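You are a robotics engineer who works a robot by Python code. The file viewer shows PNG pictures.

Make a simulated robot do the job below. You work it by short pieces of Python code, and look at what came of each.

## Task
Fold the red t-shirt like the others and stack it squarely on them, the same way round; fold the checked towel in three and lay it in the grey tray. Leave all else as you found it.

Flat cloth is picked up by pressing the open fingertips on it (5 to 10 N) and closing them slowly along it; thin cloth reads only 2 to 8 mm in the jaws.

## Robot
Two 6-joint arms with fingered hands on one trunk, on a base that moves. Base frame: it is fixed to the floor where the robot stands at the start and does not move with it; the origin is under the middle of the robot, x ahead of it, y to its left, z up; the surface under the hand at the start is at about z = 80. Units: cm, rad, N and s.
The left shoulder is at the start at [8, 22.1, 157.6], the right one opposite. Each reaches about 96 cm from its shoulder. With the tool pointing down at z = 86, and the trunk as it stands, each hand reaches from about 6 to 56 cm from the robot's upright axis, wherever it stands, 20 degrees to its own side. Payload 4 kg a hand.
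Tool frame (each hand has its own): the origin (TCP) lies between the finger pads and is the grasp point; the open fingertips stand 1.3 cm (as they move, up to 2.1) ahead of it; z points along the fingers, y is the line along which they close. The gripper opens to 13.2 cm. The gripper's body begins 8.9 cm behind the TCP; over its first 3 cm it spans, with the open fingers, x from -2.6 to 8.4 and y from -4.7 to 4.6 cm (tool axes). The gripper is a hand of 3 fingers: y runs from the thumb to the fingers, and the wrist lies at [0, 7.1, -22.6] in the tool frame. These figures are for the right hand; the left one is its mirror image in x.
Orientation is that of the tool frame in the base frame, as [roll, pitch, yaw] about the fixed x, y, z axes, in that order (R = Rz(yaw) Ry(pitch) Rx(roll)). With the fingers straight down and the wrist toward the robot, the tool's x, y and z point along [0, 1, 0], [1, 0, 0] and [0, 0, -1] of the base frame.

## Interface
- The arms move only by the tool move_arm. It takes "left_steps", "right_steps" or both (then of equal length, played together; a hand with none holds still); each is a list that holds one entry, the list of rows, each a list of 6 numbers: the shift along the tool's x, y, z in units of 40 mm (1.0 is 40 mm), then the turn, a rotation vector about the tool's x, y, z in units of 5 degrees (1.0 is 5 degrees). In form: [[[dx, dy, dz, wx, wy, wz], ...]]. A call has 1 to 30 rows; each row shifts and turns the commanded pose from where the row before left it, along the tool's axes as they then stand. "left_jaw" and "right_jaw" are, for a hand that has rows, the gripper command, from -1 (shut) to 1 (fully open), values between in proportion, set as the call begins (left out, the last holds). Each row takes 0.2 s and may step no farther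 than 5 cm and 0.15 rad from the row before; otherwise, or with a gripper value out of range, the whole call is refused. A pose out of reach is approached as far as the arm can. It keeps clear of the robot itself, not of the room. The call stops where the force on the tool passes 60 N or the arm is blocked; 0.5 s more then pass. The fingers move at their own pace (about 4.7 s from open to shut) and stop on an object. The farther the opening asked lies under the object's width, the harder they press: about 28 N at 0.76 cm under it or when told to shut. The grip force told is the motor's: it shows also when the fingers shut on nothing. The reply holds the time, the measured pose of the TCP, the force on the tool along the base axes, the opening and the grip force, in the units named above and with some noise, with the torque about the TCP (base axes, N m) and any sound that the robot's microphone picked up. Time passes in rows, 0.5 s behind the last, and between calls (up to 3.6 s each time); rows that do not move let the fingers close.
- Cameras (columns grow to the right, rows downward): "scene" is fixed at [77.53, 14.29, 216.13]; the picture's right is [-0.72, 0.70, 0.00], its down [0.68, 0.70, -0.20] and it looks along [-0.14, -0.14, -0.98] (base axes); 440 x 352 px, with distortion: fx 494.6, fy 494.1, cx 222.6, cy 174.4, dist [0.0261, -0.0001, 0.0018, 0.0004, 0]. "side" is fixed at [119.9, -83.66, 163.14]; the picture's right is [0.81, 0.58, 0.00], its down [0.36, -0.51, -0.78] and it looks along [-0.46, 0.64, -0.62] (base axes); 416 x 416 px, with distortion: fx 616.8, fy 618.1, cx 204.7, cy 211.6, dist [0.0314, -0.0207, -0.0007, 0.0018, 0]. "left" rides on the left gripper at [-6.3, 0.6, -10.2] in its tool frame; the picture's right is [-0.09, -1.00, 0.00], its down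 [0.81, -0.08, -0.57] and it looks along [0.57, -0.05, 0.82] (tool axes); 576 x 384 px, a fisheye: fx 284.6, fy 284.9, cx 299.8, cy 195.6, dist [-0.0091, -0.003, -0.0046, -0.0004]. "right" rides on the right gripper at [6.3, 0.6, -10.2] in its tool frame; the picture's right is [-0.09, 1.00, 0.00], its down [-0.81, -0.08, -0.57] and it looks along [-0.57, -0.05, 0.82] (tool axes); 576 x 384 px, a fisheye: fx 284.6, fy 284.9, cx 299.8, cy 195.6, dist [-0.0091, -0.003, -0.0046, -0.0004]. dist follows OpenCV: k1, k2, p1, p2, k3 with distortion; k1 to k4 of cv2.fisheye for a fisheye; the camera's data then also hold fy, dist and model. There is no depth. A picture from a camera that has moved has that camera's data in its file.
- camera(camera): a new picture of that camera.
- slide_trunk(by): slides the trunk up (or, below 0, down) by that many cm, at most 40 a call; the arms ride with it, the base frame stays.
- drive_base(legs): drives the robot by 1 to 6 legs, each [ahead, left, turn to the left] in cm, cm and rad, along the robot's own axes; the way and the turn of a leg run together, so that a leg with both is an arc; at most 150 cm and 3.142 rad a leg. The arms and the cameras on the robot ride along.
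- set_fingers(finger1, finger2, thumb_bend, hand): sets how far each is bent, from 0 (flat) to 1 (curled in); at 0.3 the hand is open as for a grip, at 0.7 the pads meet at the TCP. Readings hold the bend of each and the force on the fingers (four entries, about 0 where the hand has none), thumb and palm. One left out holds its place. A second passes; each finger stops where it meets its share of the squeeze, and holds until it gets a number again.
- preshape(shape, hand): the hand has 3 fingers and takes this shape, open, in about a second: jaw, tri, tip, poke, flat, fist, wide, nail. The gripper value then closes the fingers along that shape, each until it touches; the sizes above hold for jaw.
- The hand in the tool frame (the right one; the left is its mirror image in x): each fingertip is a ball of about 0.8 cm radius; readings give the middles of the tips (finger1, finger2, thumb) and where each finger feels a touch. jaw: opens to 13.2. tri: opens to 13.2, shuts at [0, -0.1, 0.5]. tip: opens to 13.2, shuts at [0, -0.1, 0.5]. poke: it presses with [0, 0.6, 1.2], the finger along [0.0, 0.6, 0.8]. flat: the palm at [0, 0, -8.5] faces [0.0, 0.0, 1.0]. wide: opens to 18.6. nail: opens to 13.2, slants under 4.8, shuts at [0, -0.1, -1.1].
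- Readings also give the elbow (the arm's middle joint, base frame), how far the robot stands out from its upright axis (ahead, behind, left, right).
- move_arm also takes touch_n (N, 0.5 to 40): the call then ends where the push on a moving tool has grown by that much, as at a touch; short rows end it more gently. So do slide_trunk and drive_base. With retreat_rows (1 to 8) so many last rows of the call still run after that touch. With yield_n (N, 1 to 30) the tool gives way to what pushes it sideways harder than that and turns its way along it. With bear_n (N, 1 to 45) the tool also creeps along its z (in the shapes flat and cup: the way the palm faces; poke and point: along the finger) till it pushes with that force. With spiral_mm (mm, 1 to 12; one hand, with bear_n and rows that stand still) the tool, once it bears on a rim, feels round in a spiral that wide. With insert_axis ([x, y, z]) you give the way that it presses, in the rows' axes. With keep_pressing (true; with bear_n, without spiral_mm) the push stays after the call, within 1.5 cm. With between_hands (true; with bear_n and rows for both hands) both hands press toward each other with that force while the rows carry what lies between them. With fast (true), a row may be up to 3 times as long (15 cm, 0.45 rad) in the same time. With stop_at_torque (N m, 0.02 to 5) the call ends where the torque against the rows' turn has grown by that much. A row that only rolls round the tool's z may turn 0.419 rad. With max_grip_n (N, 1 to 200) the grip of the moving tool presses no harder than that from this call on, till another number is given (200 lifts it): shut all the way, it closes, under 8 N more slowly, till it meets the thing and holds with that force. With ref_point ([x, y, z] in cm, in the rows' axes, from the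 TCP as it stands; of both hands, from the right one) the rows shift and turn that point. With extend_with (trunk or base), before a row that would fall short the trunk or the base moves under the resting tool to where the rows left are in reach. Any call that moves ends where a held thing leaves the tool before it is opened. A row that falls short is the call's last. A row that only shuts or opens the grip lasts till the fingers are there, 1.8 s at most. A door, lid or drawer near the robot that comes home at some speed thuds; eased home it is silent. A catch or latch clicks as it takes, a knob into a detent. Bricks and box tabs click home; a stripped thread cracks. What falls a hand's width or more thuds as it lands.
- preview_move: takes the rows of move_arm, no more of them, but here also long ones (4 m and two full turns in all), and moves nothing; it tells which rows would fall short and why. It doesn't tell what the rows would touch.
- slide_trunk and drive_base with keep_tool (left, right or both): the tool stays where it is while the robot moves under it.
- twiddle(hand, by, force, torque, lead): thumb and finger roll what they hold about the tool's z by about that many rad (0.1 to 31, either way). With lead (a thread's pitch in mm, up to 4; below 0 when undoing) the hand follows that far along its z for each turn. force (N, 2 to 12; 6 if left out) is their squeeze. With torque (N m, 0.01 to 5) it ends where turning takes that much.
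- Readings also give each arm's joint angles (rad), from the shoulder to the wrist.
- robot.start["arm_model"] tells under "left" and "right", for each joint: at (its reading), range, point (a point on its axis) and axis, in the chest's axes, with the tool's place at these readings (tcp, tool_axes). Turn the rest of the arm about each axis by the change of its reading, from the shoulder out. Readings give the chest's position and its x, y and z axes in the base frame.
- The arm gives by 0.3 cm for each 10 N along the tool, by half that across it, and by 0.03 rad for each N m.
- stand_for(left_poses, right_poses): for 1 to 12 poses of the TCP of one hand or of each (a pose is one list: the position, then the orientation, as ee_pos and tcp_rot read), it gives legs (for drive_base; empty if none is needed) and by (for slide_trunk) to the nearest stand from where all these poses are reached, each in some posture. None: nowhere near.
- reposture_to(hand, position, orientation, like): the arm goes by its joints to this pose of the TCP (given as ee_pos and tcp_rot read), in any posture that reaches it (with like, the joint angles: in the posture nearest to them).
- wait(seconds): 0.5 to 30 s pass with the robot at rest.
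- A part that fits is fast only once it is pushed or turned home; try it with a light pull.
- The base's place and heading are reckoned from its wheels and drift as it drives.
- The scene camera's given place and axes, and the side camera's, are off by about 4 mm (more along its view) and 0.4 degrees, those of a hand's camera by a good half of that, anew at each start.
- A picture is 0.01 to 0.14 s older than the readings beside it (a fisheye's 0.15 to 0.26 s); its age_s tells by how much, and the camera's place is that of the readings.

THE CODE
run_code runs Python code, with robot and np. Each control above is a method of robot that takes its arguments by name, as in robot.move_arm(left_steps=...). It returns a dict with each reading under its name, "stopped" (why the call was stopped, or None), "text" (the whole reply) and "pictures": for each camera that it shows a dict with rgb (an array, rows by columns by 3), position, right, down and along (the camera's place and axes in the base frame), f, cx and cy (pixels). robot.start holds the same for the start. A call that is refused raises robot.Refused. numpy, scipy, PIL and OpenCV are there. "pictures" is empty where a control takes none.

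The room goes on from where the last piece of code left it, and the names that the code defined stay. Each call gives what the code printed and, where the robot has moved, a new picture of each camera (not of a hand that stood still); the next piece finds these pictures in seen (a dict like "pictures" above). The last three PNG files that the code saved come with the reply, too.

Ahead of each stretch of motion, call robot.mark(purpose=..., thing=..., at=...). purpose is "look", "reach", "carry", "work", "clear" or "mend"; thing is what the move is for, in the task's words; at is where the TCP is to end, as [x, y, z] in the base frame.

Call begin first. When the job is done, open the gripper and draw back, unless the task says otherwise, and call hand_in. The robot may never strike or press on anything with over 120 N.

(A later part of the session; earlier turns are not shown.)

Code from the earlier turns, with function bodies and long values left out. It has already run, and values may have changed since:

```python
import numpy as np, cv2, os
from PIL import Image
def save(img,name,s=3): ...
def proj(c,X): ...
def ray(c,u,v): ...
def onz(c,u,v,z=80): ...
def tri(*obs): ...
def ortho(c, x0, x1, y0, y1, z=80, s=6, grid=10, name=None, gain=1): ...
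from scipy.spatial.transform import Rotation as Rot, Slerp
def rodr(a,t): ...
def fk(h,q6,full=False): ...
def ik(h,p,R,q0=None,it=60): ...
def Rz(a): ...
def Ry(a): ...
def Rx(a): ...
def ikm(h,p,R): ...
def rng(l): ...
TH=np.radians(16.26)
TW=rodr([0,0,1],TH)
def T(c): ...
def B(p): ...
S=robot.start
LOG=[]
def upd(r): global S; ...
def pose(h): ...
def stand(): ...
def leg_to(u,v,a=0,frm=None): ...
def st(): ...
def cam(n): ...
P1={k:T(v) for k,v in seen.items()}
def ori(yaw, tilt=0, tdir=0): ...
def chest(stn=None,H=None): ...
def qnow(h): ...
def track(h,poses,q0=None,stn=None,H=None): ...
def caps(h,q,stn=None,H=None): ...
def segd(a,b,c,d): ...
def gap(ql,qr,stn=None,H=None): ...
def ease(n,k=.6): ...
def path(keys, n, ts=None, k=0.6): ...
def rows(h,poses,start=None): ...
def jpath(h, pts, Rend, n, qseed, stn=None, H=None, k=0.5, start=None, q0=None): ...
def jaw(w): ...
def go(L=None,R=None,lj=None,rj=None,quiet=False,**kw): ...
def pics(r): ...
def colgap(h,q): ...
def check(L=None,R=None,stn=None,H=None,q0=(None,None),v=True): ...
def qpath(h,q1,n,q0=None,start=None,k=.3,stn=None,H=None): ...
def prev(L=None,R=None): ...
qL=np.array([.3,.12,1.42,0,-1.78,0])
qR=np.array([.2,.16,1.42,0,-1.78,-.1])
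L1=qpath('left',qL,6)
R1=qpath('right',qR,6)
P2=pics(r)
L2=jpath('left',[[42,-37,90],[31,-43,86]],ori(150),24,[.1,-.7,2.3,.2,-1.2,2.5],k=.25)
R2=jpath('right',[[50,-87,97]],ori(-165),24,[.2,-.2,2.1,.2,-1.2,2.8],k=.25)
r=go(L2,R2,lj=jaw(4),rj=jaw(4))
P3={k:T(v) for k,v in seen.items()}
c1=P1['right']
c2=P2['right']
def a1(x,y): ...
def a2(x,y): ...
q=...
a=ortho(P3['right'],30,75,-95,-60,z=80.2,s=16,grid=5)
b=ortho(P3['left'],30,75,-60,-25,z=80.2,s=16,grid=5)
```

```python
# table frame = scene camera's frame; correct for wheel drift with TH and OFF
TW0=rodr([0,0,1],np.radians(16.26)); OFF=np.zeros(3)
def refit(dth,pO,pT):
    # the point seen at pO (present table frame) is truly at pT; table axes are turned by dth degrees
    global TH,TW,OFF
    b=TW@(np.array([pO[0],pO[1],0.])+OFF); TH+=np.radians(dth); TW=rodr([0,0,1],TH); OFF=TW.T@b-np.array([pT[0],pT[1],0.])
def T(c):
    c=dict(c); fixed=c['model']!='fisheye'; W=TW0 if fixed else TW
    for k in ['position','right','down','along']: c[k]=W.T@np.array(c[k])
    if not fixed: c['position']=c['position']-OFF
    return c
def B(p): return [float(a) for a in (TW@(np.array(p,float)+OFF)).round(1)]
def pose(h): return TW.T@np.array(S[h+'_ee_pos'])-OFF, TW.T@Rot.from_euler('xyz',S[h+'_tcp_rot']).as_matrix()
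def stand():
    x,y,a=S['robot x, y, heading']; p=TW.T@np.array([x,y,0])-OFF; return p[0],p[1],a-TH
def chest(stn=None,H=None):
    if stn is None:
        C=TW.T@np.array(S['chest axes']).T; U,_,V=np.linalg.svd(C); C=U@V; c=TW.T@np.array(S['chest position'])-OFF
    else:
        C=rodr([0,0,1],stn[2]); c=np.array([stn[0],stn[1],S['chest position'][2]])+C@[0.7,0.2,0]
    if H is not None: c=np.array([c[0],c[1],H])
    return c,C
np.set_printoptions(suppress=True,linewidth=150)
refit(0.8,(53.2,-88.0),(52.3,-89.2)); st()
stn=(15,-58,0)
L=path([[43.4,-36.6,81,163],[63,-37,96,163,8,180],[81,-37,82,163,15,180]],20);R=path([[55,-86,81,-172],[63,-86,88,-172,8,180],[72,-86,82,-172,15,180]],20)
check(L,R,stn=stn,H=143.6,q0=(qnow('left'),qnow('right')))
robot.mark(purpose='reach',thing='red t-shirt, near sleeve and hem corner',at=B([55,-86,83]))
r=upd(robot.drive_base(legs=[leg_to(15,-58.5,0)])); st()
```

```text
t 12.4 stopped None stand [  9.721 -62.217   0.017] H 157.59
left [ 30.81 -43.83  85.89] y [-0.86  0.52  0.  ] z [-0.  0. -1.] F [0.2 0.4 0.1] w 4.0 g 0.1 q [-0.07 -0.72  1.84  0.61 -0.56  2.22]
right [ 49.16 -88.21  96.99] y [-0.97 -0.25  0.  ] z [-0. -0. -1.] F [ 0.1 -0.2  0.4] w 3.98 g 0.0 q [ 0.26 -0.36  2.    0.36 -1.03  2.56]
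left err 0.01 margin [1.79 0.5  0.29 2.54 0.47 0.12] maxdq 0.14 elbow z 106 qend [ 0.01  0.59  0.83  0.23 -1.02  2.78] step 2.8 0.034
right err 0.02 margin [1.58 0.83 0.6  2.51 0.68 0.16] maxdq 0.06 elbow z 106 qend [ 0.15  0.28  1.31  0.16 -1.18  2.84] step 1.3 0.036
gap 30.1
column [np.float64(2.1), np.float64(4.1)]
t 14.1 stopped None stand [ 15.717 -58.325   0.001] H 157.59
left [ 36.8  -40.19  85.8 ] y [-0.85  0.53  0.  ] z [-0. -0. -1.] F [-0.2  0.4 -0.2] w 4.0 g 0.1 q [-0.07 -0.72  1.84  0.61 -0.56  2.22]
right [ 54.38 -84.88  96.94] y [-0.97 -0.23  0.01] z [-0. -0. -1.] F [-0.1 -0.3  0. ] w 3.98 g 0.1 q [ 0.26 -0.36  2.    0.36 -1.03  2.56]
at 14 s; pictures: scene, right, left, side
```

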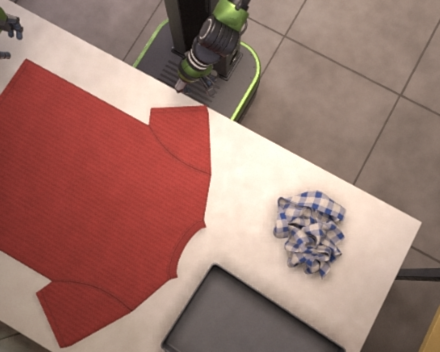

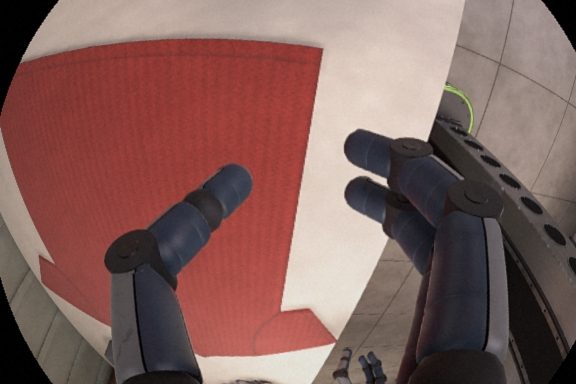

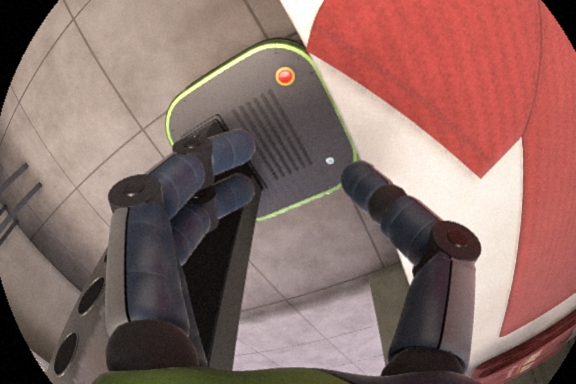

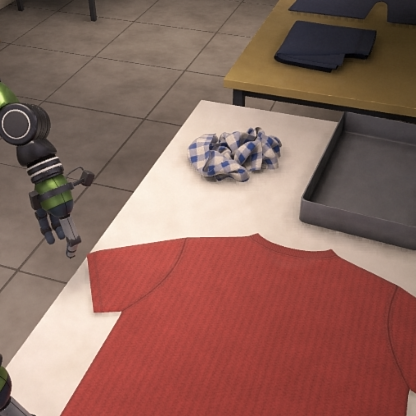

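```python
P4={k:T(v) for k,v in seen.items()}
a=ortho(P4['right'],30,75,-95,-60,z=79.9,s=16,grid=5);b=ortho(P4['left'],30,75,-60,-25,z=79.9,s=16,grid=5)
Image.fromarray(np.hstack([b,a])).save('c.png')
ortho(P4['scene'],35,120,-95,-10,z=79.9,s=12,grid=5,name='a.png')
print(onz(P4['left'],307,51,79.9),onz(P4['left'],481,178,79.9),onz(P4['right'],323,48,79.9))
print(tri((P4['left'],481,178),(T(LOG[2]['pictures']['left']),531,121)))
```

```text
[ 39.30948732 -36.18097     79.9       ] [ 47.78024431 -49.39063264  79.9       ] [ 52.70150095 -89.02465868  79.9       ]
Traceback (most recent call last):
  File "code17", line 7, in <module>
    print(tri((P4['left'],481,178),(T(LOG[2]['pictures']['left']),531,121)))
                                      ~~~~~~~~~~~~~~~~~~^^^^^^^^
KeyError: 'left'
at 14 s; pictures: c.png, a.png
```

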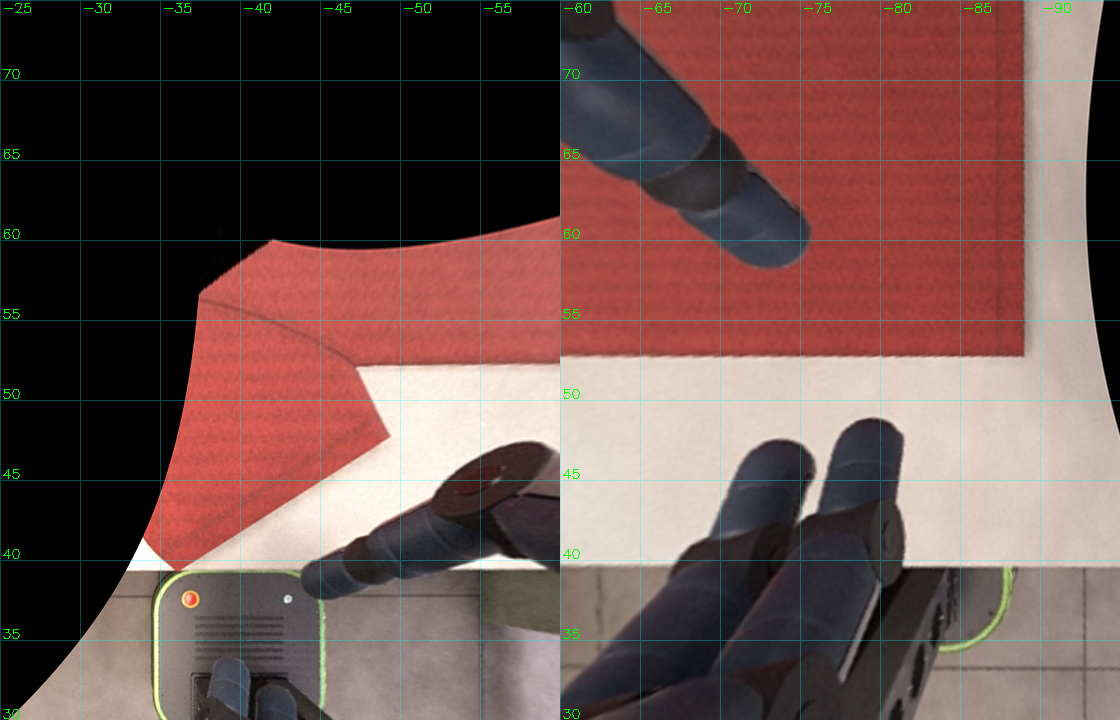

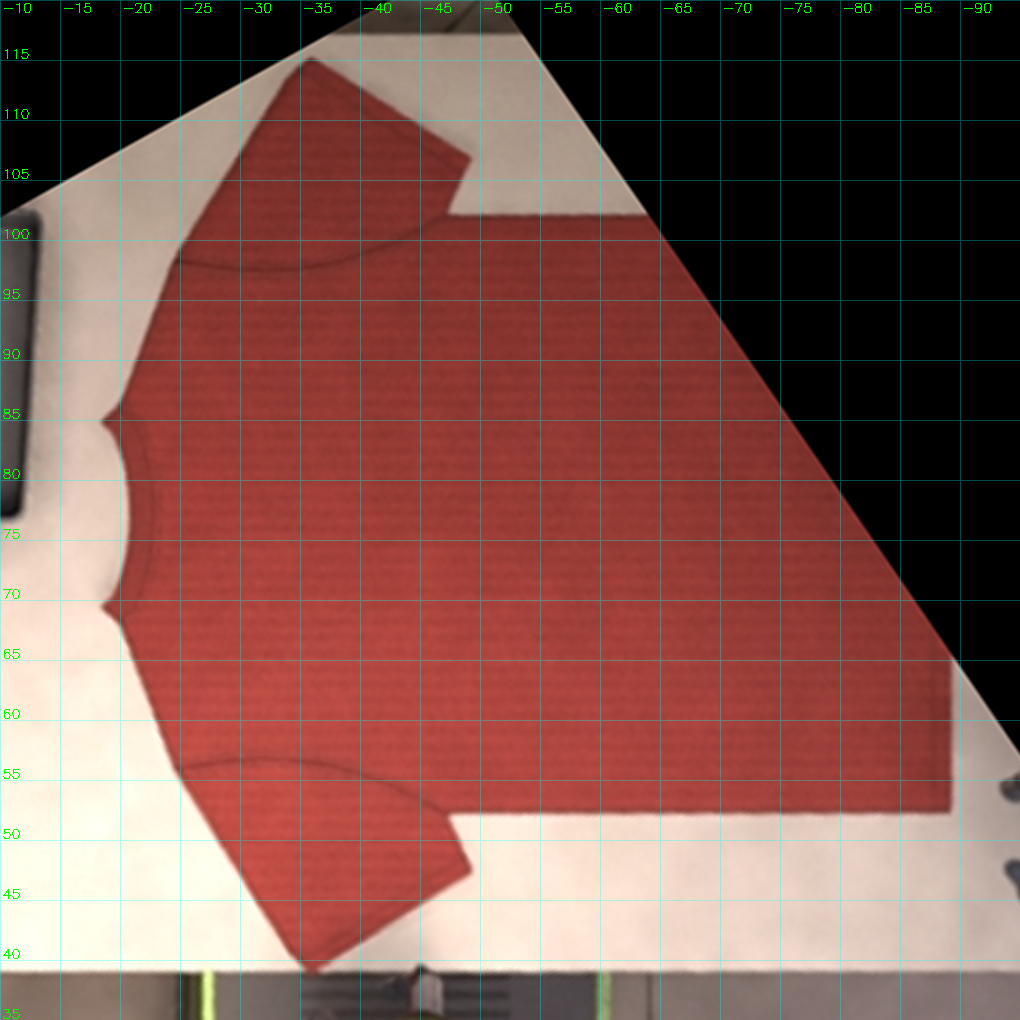

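```python
def yawof(h):
    R=pose(h)[1]; y=np.degrees(np.arctan2(R[1,1],R[0,1]))
    q7=qnow(h)[5]*(1 if h=='left' else -1)
    if q7>1.2 and y<-60: y+=360
    if q7<-1.2 and y>60: y-=360
    return y
def key(h): return [*pose(h)[0],yawof(h),0,0]
def still(h,n): return [pose(h)]*n
r=upd(robot.slide_trunk(by=-13,keep_tool='left')); st()
L=path([key('left'),[42.5,-38.9,84,160],[44.6,-38.6,82,163]],6); R=path([key('right'),[54.6,-85.5,82,-172]],6)
check(L,R)
r=go(L,R)
r=go(still('left',6),still('right',6),bear_n=7)
print(S['left_finger forces'],S['right_finger forces'],S['left_fingertips'],S['right_fingertips'])
```

```text
t 16.6 stopped None stand [ 15.676 -58.354   0.001] H 144.54
left [ 36.55 -40.37  85.96] y [-0.85  0.53  0.  ] z [ 0.  0. -1.] F [-0.2 -0.1  0.2] w 4.0 g 0.1 q [-0.07 -0.87  2.29  0.42 -0.83  2.45]
right [ 54.09 -85.09  84.07] y [-0.97 -0.23  0.  ] z [-0. -0. -1.] F [-0.   0.2  0.3] w 3.98 g 0.0 q [ 0.26 -0.36  2.    0.36 -1.03  2.56]
left err 0.02 margin [1.83 0.33 0.29 2.46 1.15 0.25] maxdq 0.08 elbow z 112 qend [-0.02 -0.62  2.09  0.25 -0.81  2.75] step 2.0 0.063
right err 0.01 margin [1.61 0.8  0.58 2.51 0.99 0.34] maxdq 0.02 elbow z 108 qend [ 0.24 -0.34  1.92  0.3  -0.94  2.66] step 0.5 0.019
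gap 31.4
column [np.float64(4.0), np.float64(3.4)]
>> ["left joints allow a turn about the tool's z of: [1.745, 0.0]", "right joints allow a turn about the tool's z of: [0.175, -1.745]"]
t 18.2 stopped None stand [ 15.676 -58.354   0.001] H 144.55
left [ 44.66 -38.59  81.93] y [-0.96  0.29  0.  ] z [-0.  0. -1.] F [-0.2  0.3  0.1] w 4.0 g 0.1 q [-0.02 -0.63  2.09  0.24 -0.8   2.76]
right [ 54.59 -85.47  81.89] y [-0.99 -0.14  0.01] z [-0.01  0.   -1.  ] F [ 0.1 -0.   0.6] w 3.98 g 0.0 q [ 0.25 -0.35  1.93  0.3  -0.94  2.66]
>> ["left joints allow a turn about the tool's z of: [1.745, 0.0]", "right joints allow a turn about the tool's z of: [0.175, -1.745]"]
t 20.0 stopped None stand [ 15.676 -58.354   0.001] H 144.56
left [ 44.6  -38.59  81.61] y [-0.96  0.29  0.  ] z [-0.  0. -1.] F [-0.3  1.4  7.7] w 3.85 g 0.0 q [-0.03 -0.63  2.08  0.24 -0.79  2.76]
right [ 54.64 -85.5   81.56] y [-0.99 -0.14 -0.01] z [ 0.01  0.   -1.  ] F [-0.9  1.3  7.1] w 3.91 g 0.1 q [ 0.25 -0.35  1.92  0.32 -0.92  2.64]
[0.1, 0.1, 0.0, 0.0, 0.1, 0.0] [0.0, 0.0, 0.1, 0.1, 0.0, 0.1] [[-1.17, 2.83, 0.56], [1.21, 2.81, 0.52], [0.03, -2.9, 0.41]] [[1.19, 2.82, 0.51], [-1.16, 2.79, 0.44], [0.02, -2.94, 0.36]]
at 20 s; pictures: scene, right, left, side
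```

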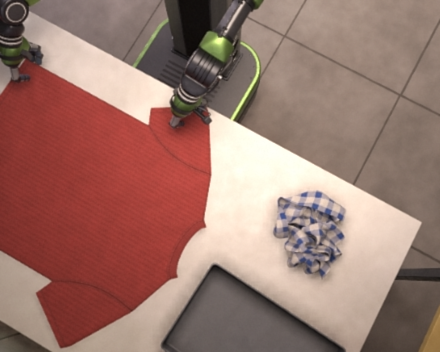

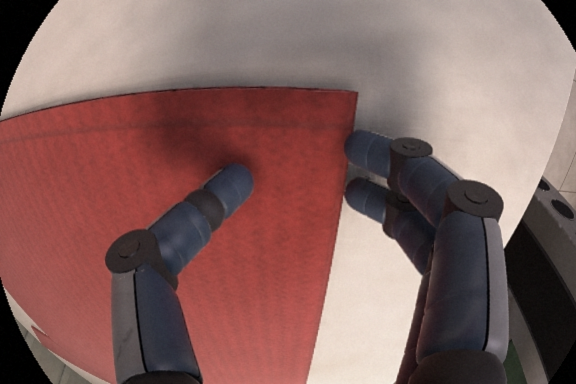

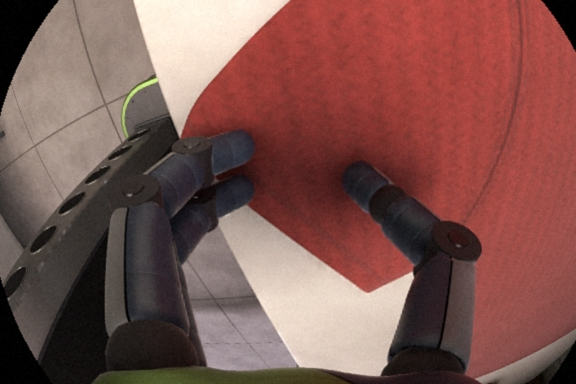

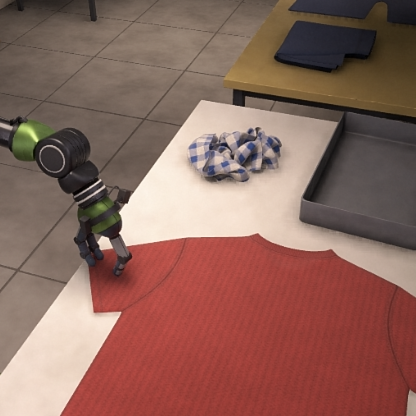

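```python
def pinchrows(h,d,n=10,m=7):
    p,R=pose(h); y=R[:,1].copy(); y[2]=0; y/=np.linalg.norm(y)
    return [(p+y*d*min(1,(i+1)/m),R) for i in range(n)]
_go=go
def go(L=None,R=None,lj=None,rj=None,quiet=False,**kw):
    a={}
    if L is not None: a['left_steps']=[rows('left',L)]
    if R is not None: a['right_steps']=[rows('right',R)]
    if lj is not None: a['left_jaw']=lj
    if rj is not None: a['right_jaw']=rj
    r=upd(robot.move_arm(**a,**kw))
    extra=[l for l in r['text'].split('\n') if not l.startswith(('left_','right_','time_s','trunk travel','robot x','stands out','chest ','left joints allow','right joints allow'))]
    if extra: print('>>',extra)
    if not quiet: st()
    return r
robot.mark(purpose='work',thing='red t-shirt, fold the near side in',at=B([69,-85,82.5]))
r=go(pinchrows('left',-1.8),pinchrows('right',-1.6),lj=-1,rj=-1,bear_n=7)
print(S['left_finger forces'],S['right_finger forces'],S['left_fingertips'],S['right_fingertips'])
```

```text
t 22.6 stopped None stand [ 15.676 -58.354   0.001] H 144.55
left [ 46.37 -39.11  81.57] y [-0.96  0.29  0.  ] z [-0.  0. -1.] F [-0.1  0.2  4.9] w 0.0 g 27.5 q [-0.05 -0.58  2.06  0.22 -0.8   2.8 ]
right [ 56.2  -85.25  81.51] y [-0.99 -0.14 -0.  ] z [ 0.  0. -1.] F [-0.1 -0.4  4.8] w 0.0 g 28.1 q [ 0.22 -0.31  1.88  0.29 -0.93  2.68]
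[0.0, 0.0, 0.0, 0.1, 0.1, 0.0] [0.0, 0.0, 0.0, 0.0, 0.0, 0.1] [[-1.27, 0.46, 0.51], [1.24, 0.35, 0.45], [0.03, -0.62, 0.4]] [[1.14, 0.36, 0.45], [-1.31, 0.34, 0.46], [-0.02, -0.85, 0.28]]
at 23 s; pictures: scene, right, left, side
```

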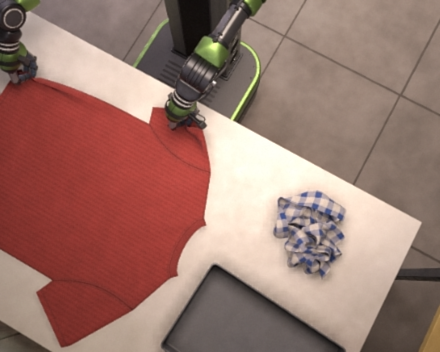

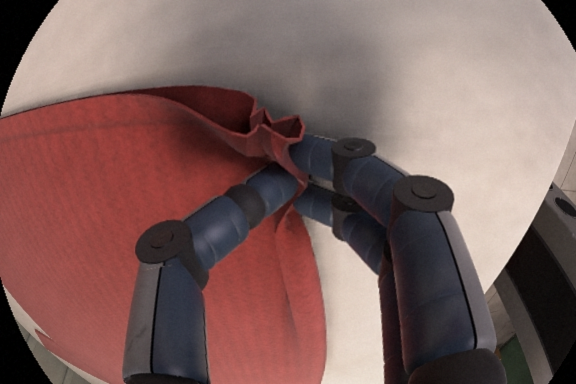

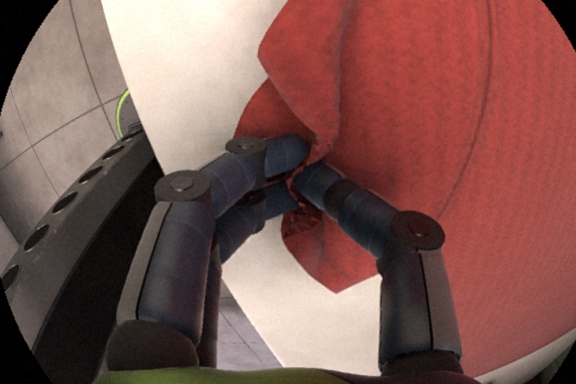

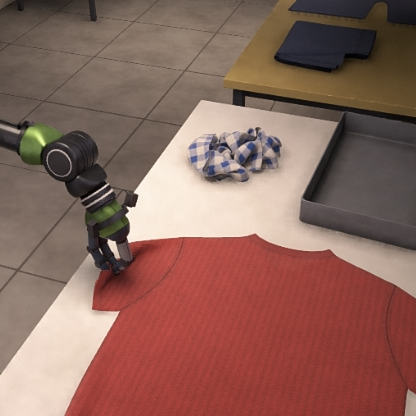

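```python
P5={k:T(v) for k,v in seen.items()}
ortho(P5['scene'],35,120,-95,-10,z=80.2,s=12,grid=5,name='a.png')
save(P5['right']['rgb'][50:260,150:400],'b.png',4)
```

```text
at 23 s; pictures: a.png, b.png
```

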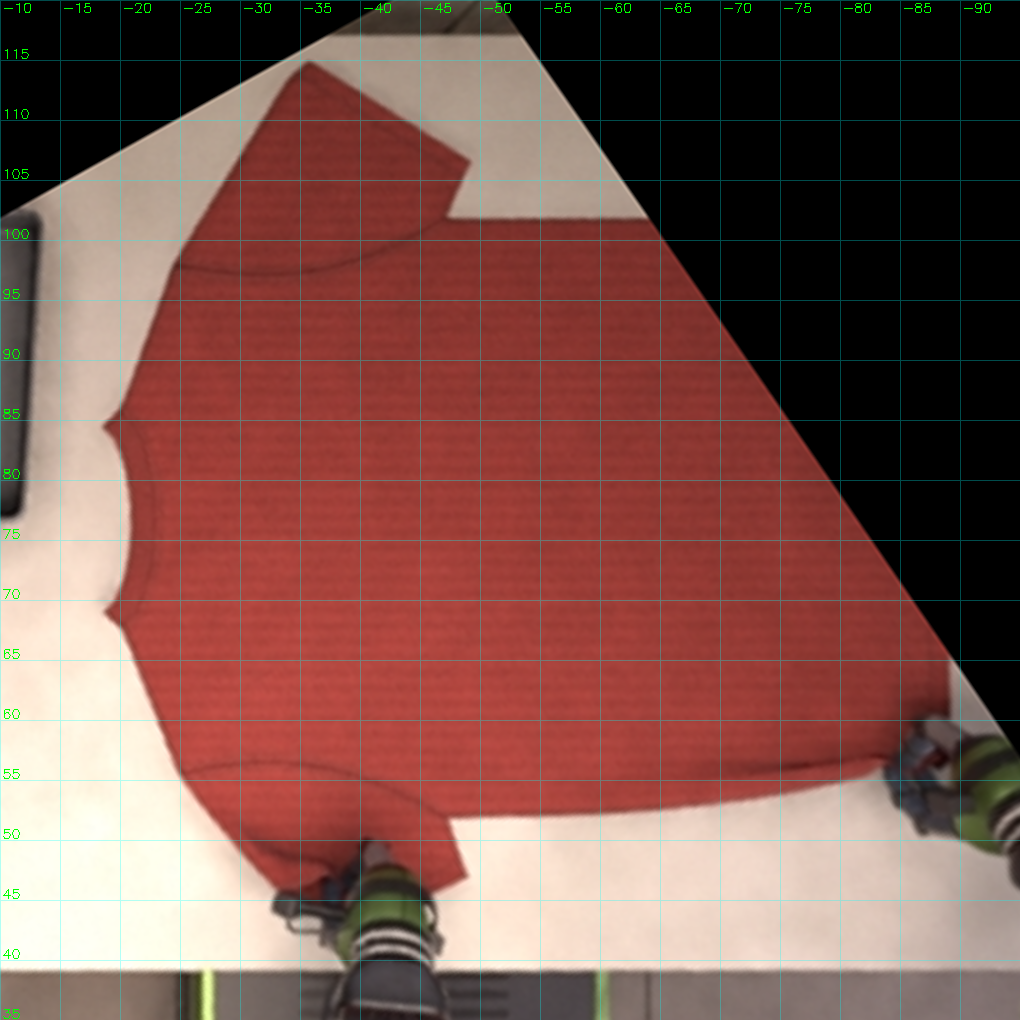

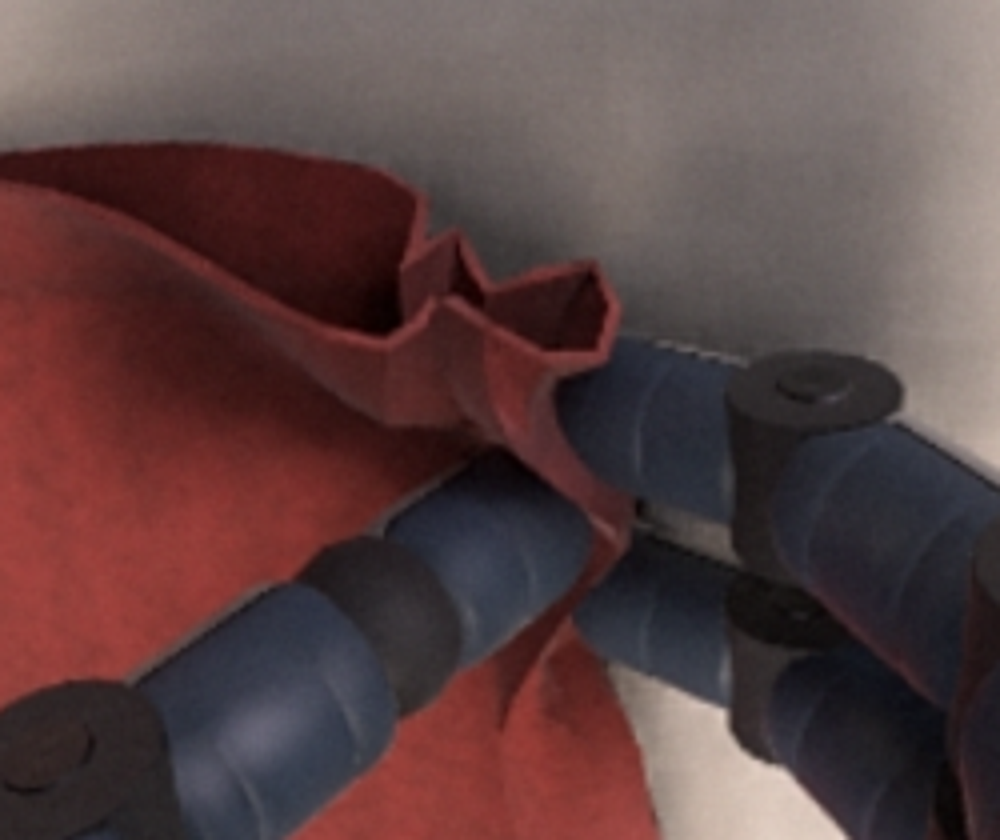

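```python
def arc(p0,p1,hgt,ts,yaw0,yaw1,tilt=0,tdir=0,bulge=(0,0,0)):
    p0=np.array(p0,float);p1=np.array(p1,float);out=[]
    for t in ts:
        s=.5-.5*np.cos(np.pi*t)
        s=.75*s+.25*t
        p=p0+(p1-p0)*s+(np.array([0,0,hgt])+np.array(bulge))*np.sin(np.pi*t)
        out.append((p,ori(yaw0+(yaw1-yaw0)*t,tilt*t,tdir)))
    return out
A_l=(pose('left')[0],[79.2,-39.1,82.6],12.0); A_r=(pose('right')[0],[69.6,-85.3,82.4],4.8)
ts=ease(14,.4)*.68
L=arc(*A_l,ts,163,165,20,180,(0,.3,0));R=arc(*A_r,ts,-172,-172,20,180,(0,-.3,0))
check(L,R); r=go(L,R)
```

```text
left err 0.0 margin [1.82 0.59 0.38 2.65 0.52 0.08] maxdq 0.09 elbow z 107 qend [-0.02  0.25  1.63  0.17 -1.44  2.92] step 2.8 0.021
right err 0.02 margin [1.65 0.86 0.66 2.59 0.7  0.14] maxdq 0.04 elbow z 107 qend [ 0.15  0.11  1.63  0.16 -1.3   2.86] step 1.1 0.021
gap 32.1
column [np.float64(4.3), np.float64(5.4)]
t 26.2 stopped None stand [ 15.676 -58.354   0.001] H 144.55
left [ 70.87 -38.88  92.34] y [-0.94  0.27  0.23] z [-0.24  0.   -0.97] F [-0.5 -0.3 -0.5] w 0.0 g 28.2 q [-0.02  0.23  1.66  0.17 -1.44  2.93]
right [ 66.22 -85.56  85.98] y [-0.96 -0.14  0.23] z [-0.23  0.   -0.97] F [ 0.   0.  -0.3] w 0.0 g 27.8 q [ 0.15  0.09  1.66  0.16 -1.3   2.86]
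at 26 s; pictures: scene, right, left, side
```

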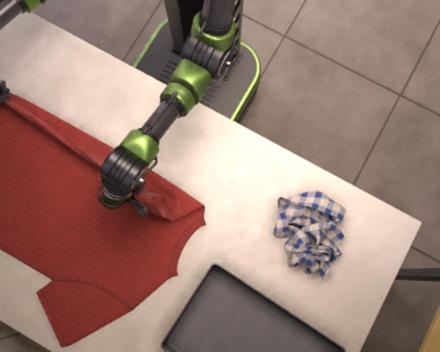

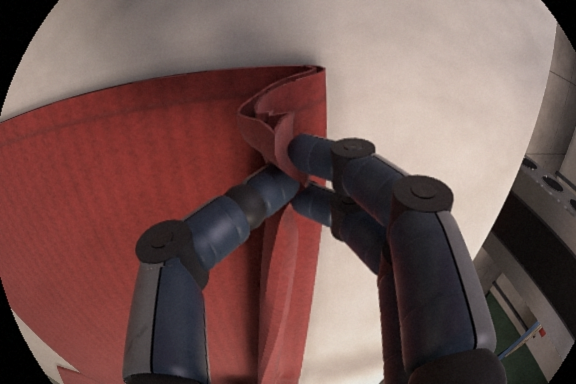

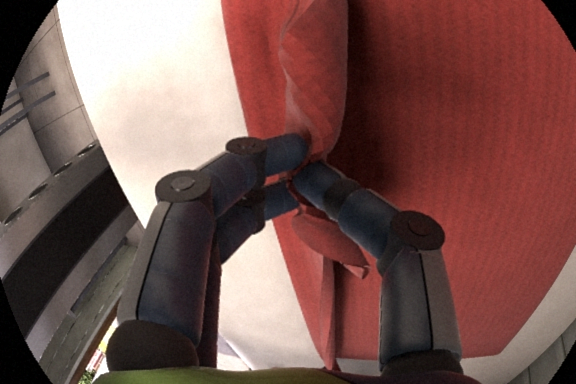

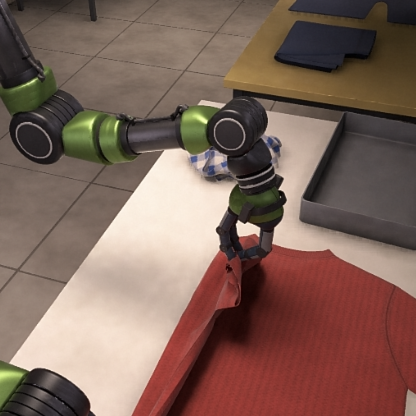

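```python
def look(name='a.png',box=(45,120,-95,-10),z=80.3,s=12,c='scene'):
    return ortho(T(seen[c]),*box,z=z,s=s,grid=5,name=name,gain=1.15)
look(); save(seen['side']['rgb'][180:416,80:416],'b.png',4)
ortho(T(seen['right']),50,85,-95,-60,z=80.4,s=16,grid=5,name='c.png')
```

```text
at 26 s; pictures: a.png, b.png, c.png
```

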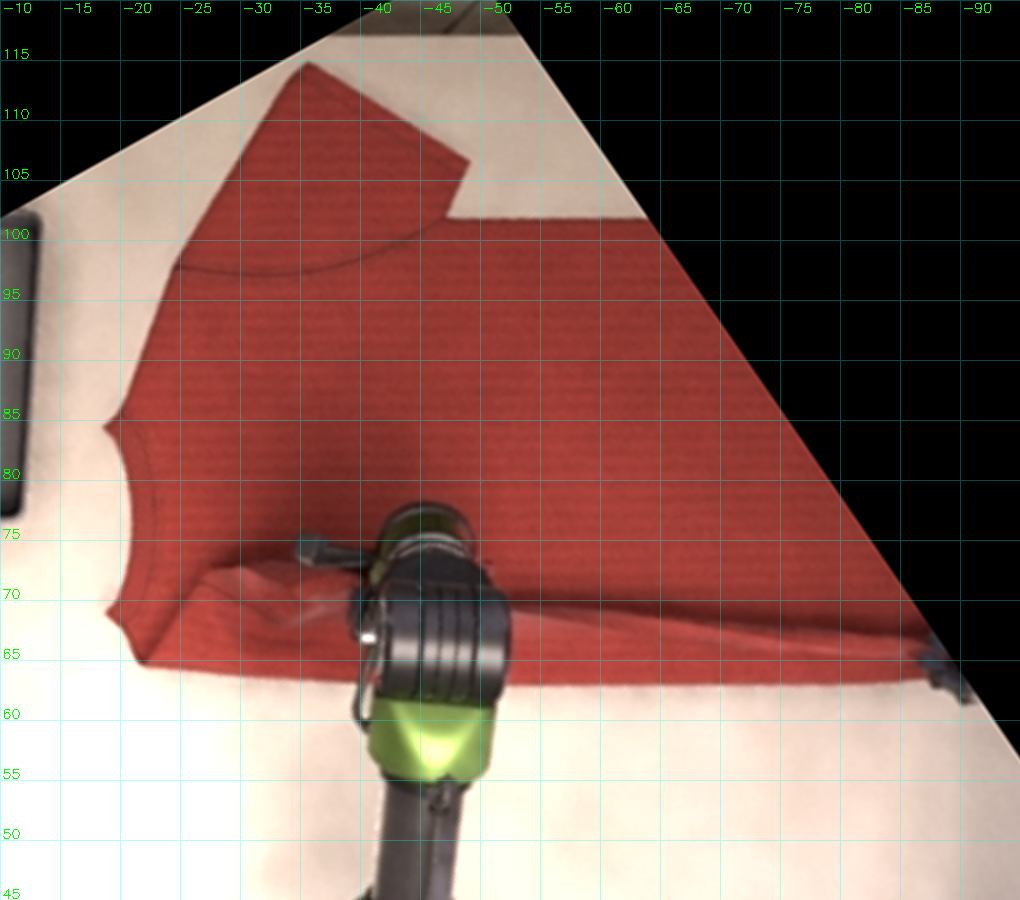

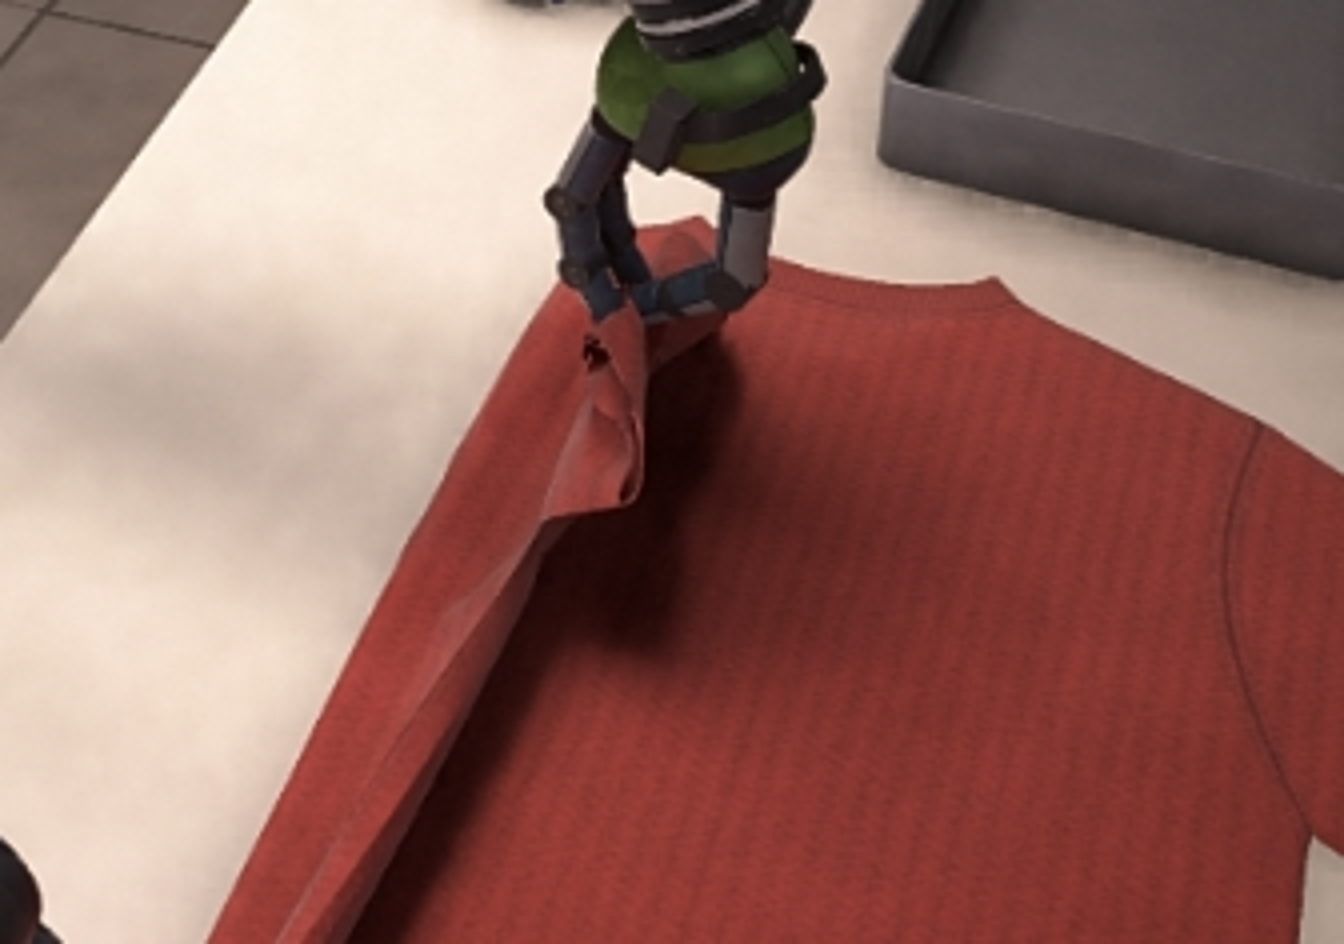

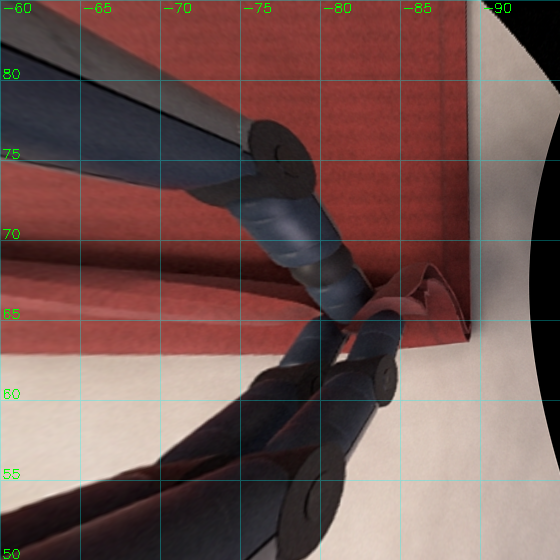

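```python
A_l=(A_l[0],[79.2,-39.1,82.8],12.0); A_r=(A_r[0],[69.3,-85.3,82.6],4.8)
ts=.68+ease(7,.4)*.32
L=[(p,ori(165,14,180)) for p,_ in arc(*A_l,ts,163,165,20,180,(0,.3,0))];R=[(p,ori(-172,14,180)) for p,_ in arc(*A_r,ts,-172,-172,20,180,(0,-.3,0))]
check(L,R); r=go(L,R); look(); save(seen['side']['rgb'][180:416,80:416],'b.png',4)
```

```text
left err 0.0 margin [1.85 1.43 0.94 2.68 0.59 0.07] maxdq 0.12 elbow z 110 qend [-0.02  0.5   0.98  0.19 -1.04  2.86] step 2.3 0.011
right err 0.02 margin [1.72 1.27 0.94 2.71 0.7  0.14] maxdq 0.04 elbow z 108 qend [ 0.13  0.19  1.43  0.16 -1.18  2.86] step 0.9 0.011
gap 32.2
column [np.float64(15.8), np.float64(14.2)]
t 28.9 stopped None stand [ 15.676 -58.354   0.001] H 144.55
left [ 79.22 -39.19  82.75] y [-0.93  0.27  0.23] z [-0.24 -0.   -0.97] F [-0.6 -0.6  0.2] w 0.0 g 27.6 q [-0.02  0.48  1.01  0.19 -1.06  2.86]
right [ 69.35 -85.31  82.59] y [-0.96 -0.14  0.25] z [-0.25  0.   -0.97] F [-0.4 -0.6  1.1] w 0.0 g 28.4 q [ 0.13  0.18  1.44  0.16 -1.2   2.86]
at 29 s; pictures: scene, right, left, side, a.png, b.png
```

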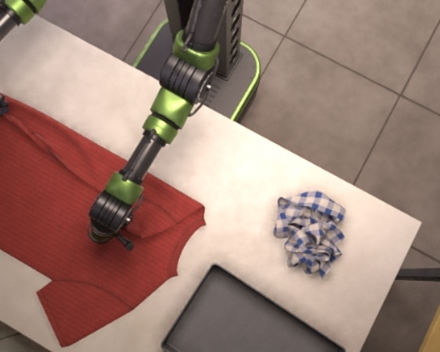

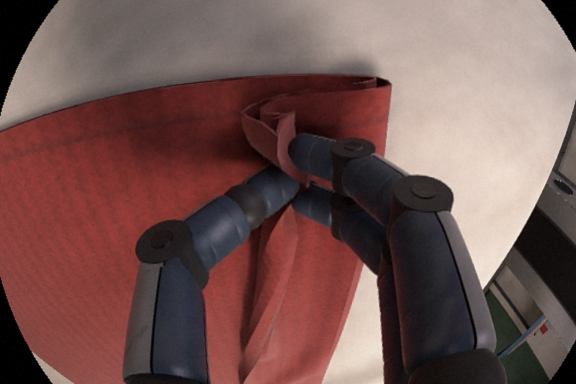

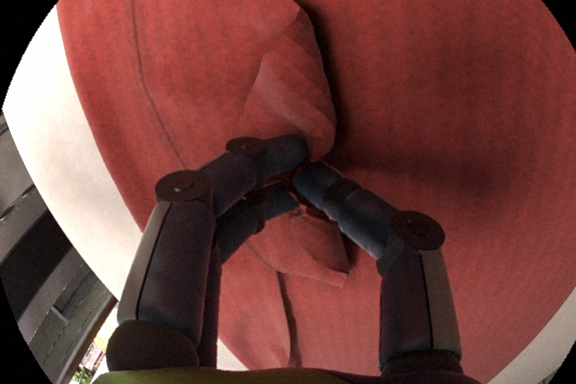

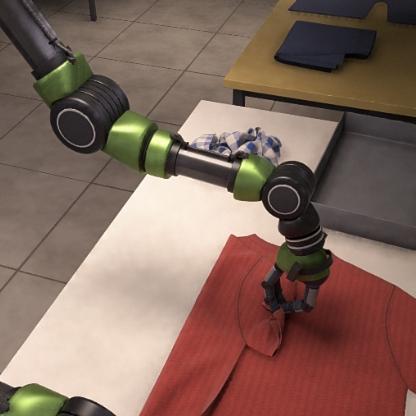

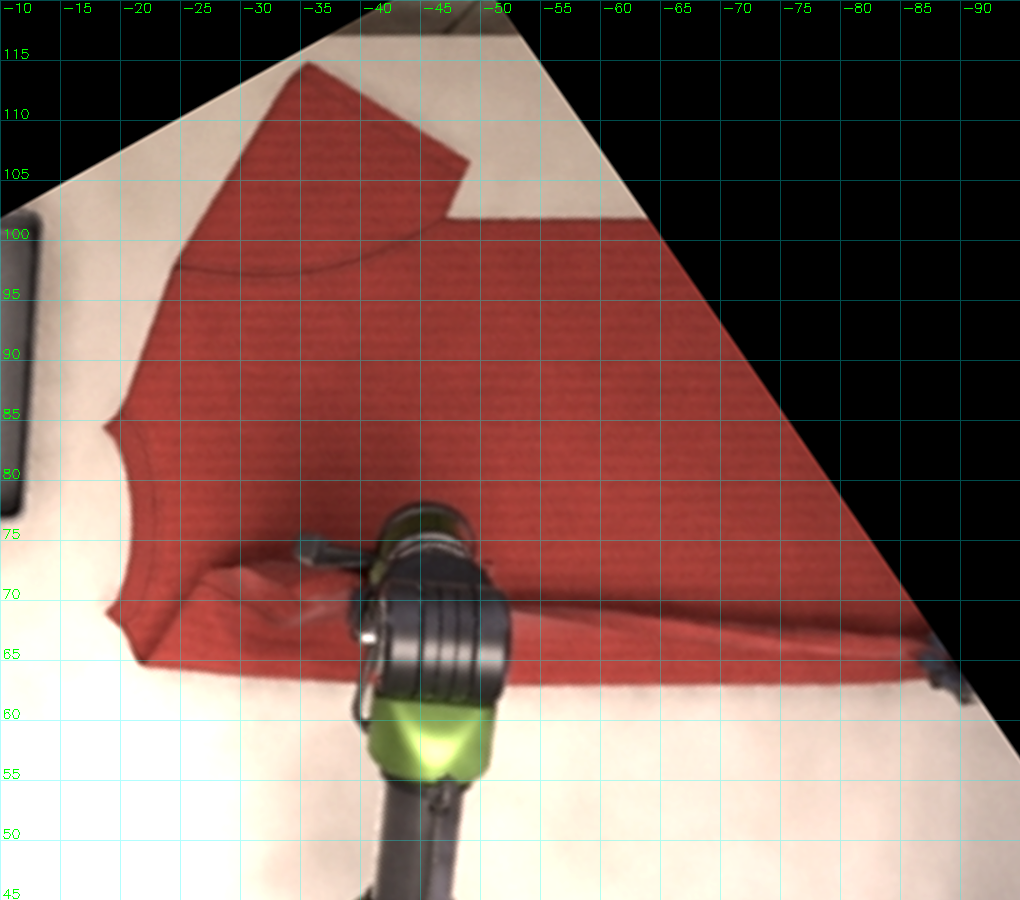

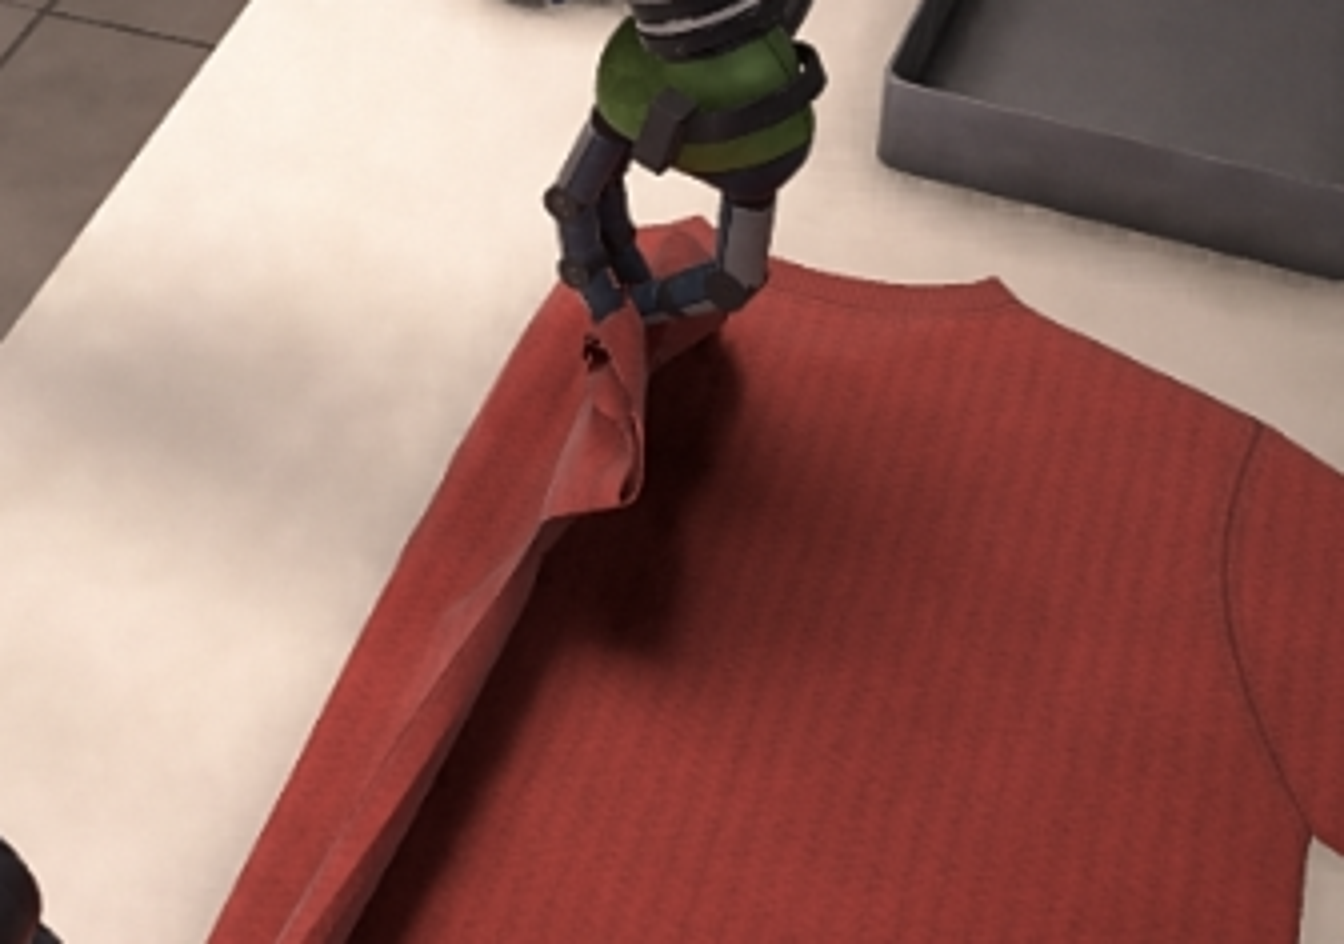

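```python
def look(name='a.png',box=(45,120,-95,-10),z=80.3,s=12,c='scene'):
    return ortho(cam(c),*box,z=z,s=s,grid=5,name=name,gain=1.15)
def sidepic(name='b.png',box=(180,416,80,416),s=4):
    save(cam('side')['rgb'][box[0]:box[1],box[2]:box[3]],name,s)
robot.mark(purpose='clear',thing='red t-shirt, near flap',at=B([77,-85,87]))
pl,pr=pose('left')[0],pose('right')[0]
L=path([[*pl,165,14,180],[*(pl+[1.8,0,0]),165,3,180],[*(pl+[5,0,1]),165,-5,180],[*(pl+[7,0,5]),165,-8,180]],13,ts=[0,.5,.78,1],k=0)
R=path([[*pr,-172,14,180],[*(pr+[1.8,0,0]),-172,3,180],[*(pr+[5,0,1]),-172,0,180],[*(pr+[8,0,5]),-172,0,180]],13,ts=[0,.5,.78,1],k=0)
check(L,R); r=go(L,R,lj=jaw(4),rj=jaw(4)); look(); sidepic()
```

```text
left err 0.02 margin [1.85 1.55 0.97 2.64 0.98 0.14] maxdq 0.04 elbow z 112 qend [-0.02  0.42  1.18  0.22 -0.79  2.8 ] step 1.9 0.042
right err 0.02 margin [1.73 1.27 1.07 2.65 0.85 0.15] maxdq 0.04 elbow z 108 qend [ 0.12  0.25  1.46  0.2  -1.04  2.84] step 2.1 0.048
gap 32.2
column [np.float64(17.1), np.float64(14.3)]
t 32.1 stopped None stand [ 15.676 -58.354   0.001] H 144.55
left [ 86.23 -39.17  87.67] y [-0.96  0.26 -0.13] z [ 0.14  0.01 -0.99] F [0.4 0.6 0.5] w 3.96 g 0.0 q [-0.02  0.4   1.21  0.2  -0.8   2.81]
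right [ 77.28 -85.26  87.59] y [-0.99 -0.14  0.  ] z [-0. -0. -1.] F [ 0.6 -0.2 -0.2] w 4.1 g 0.0 q [ 0.13  0.24  1.48  0.19 -1.04  2.84]
at 32 s; pictures: scene, right, left, side, a.png, b.png
```

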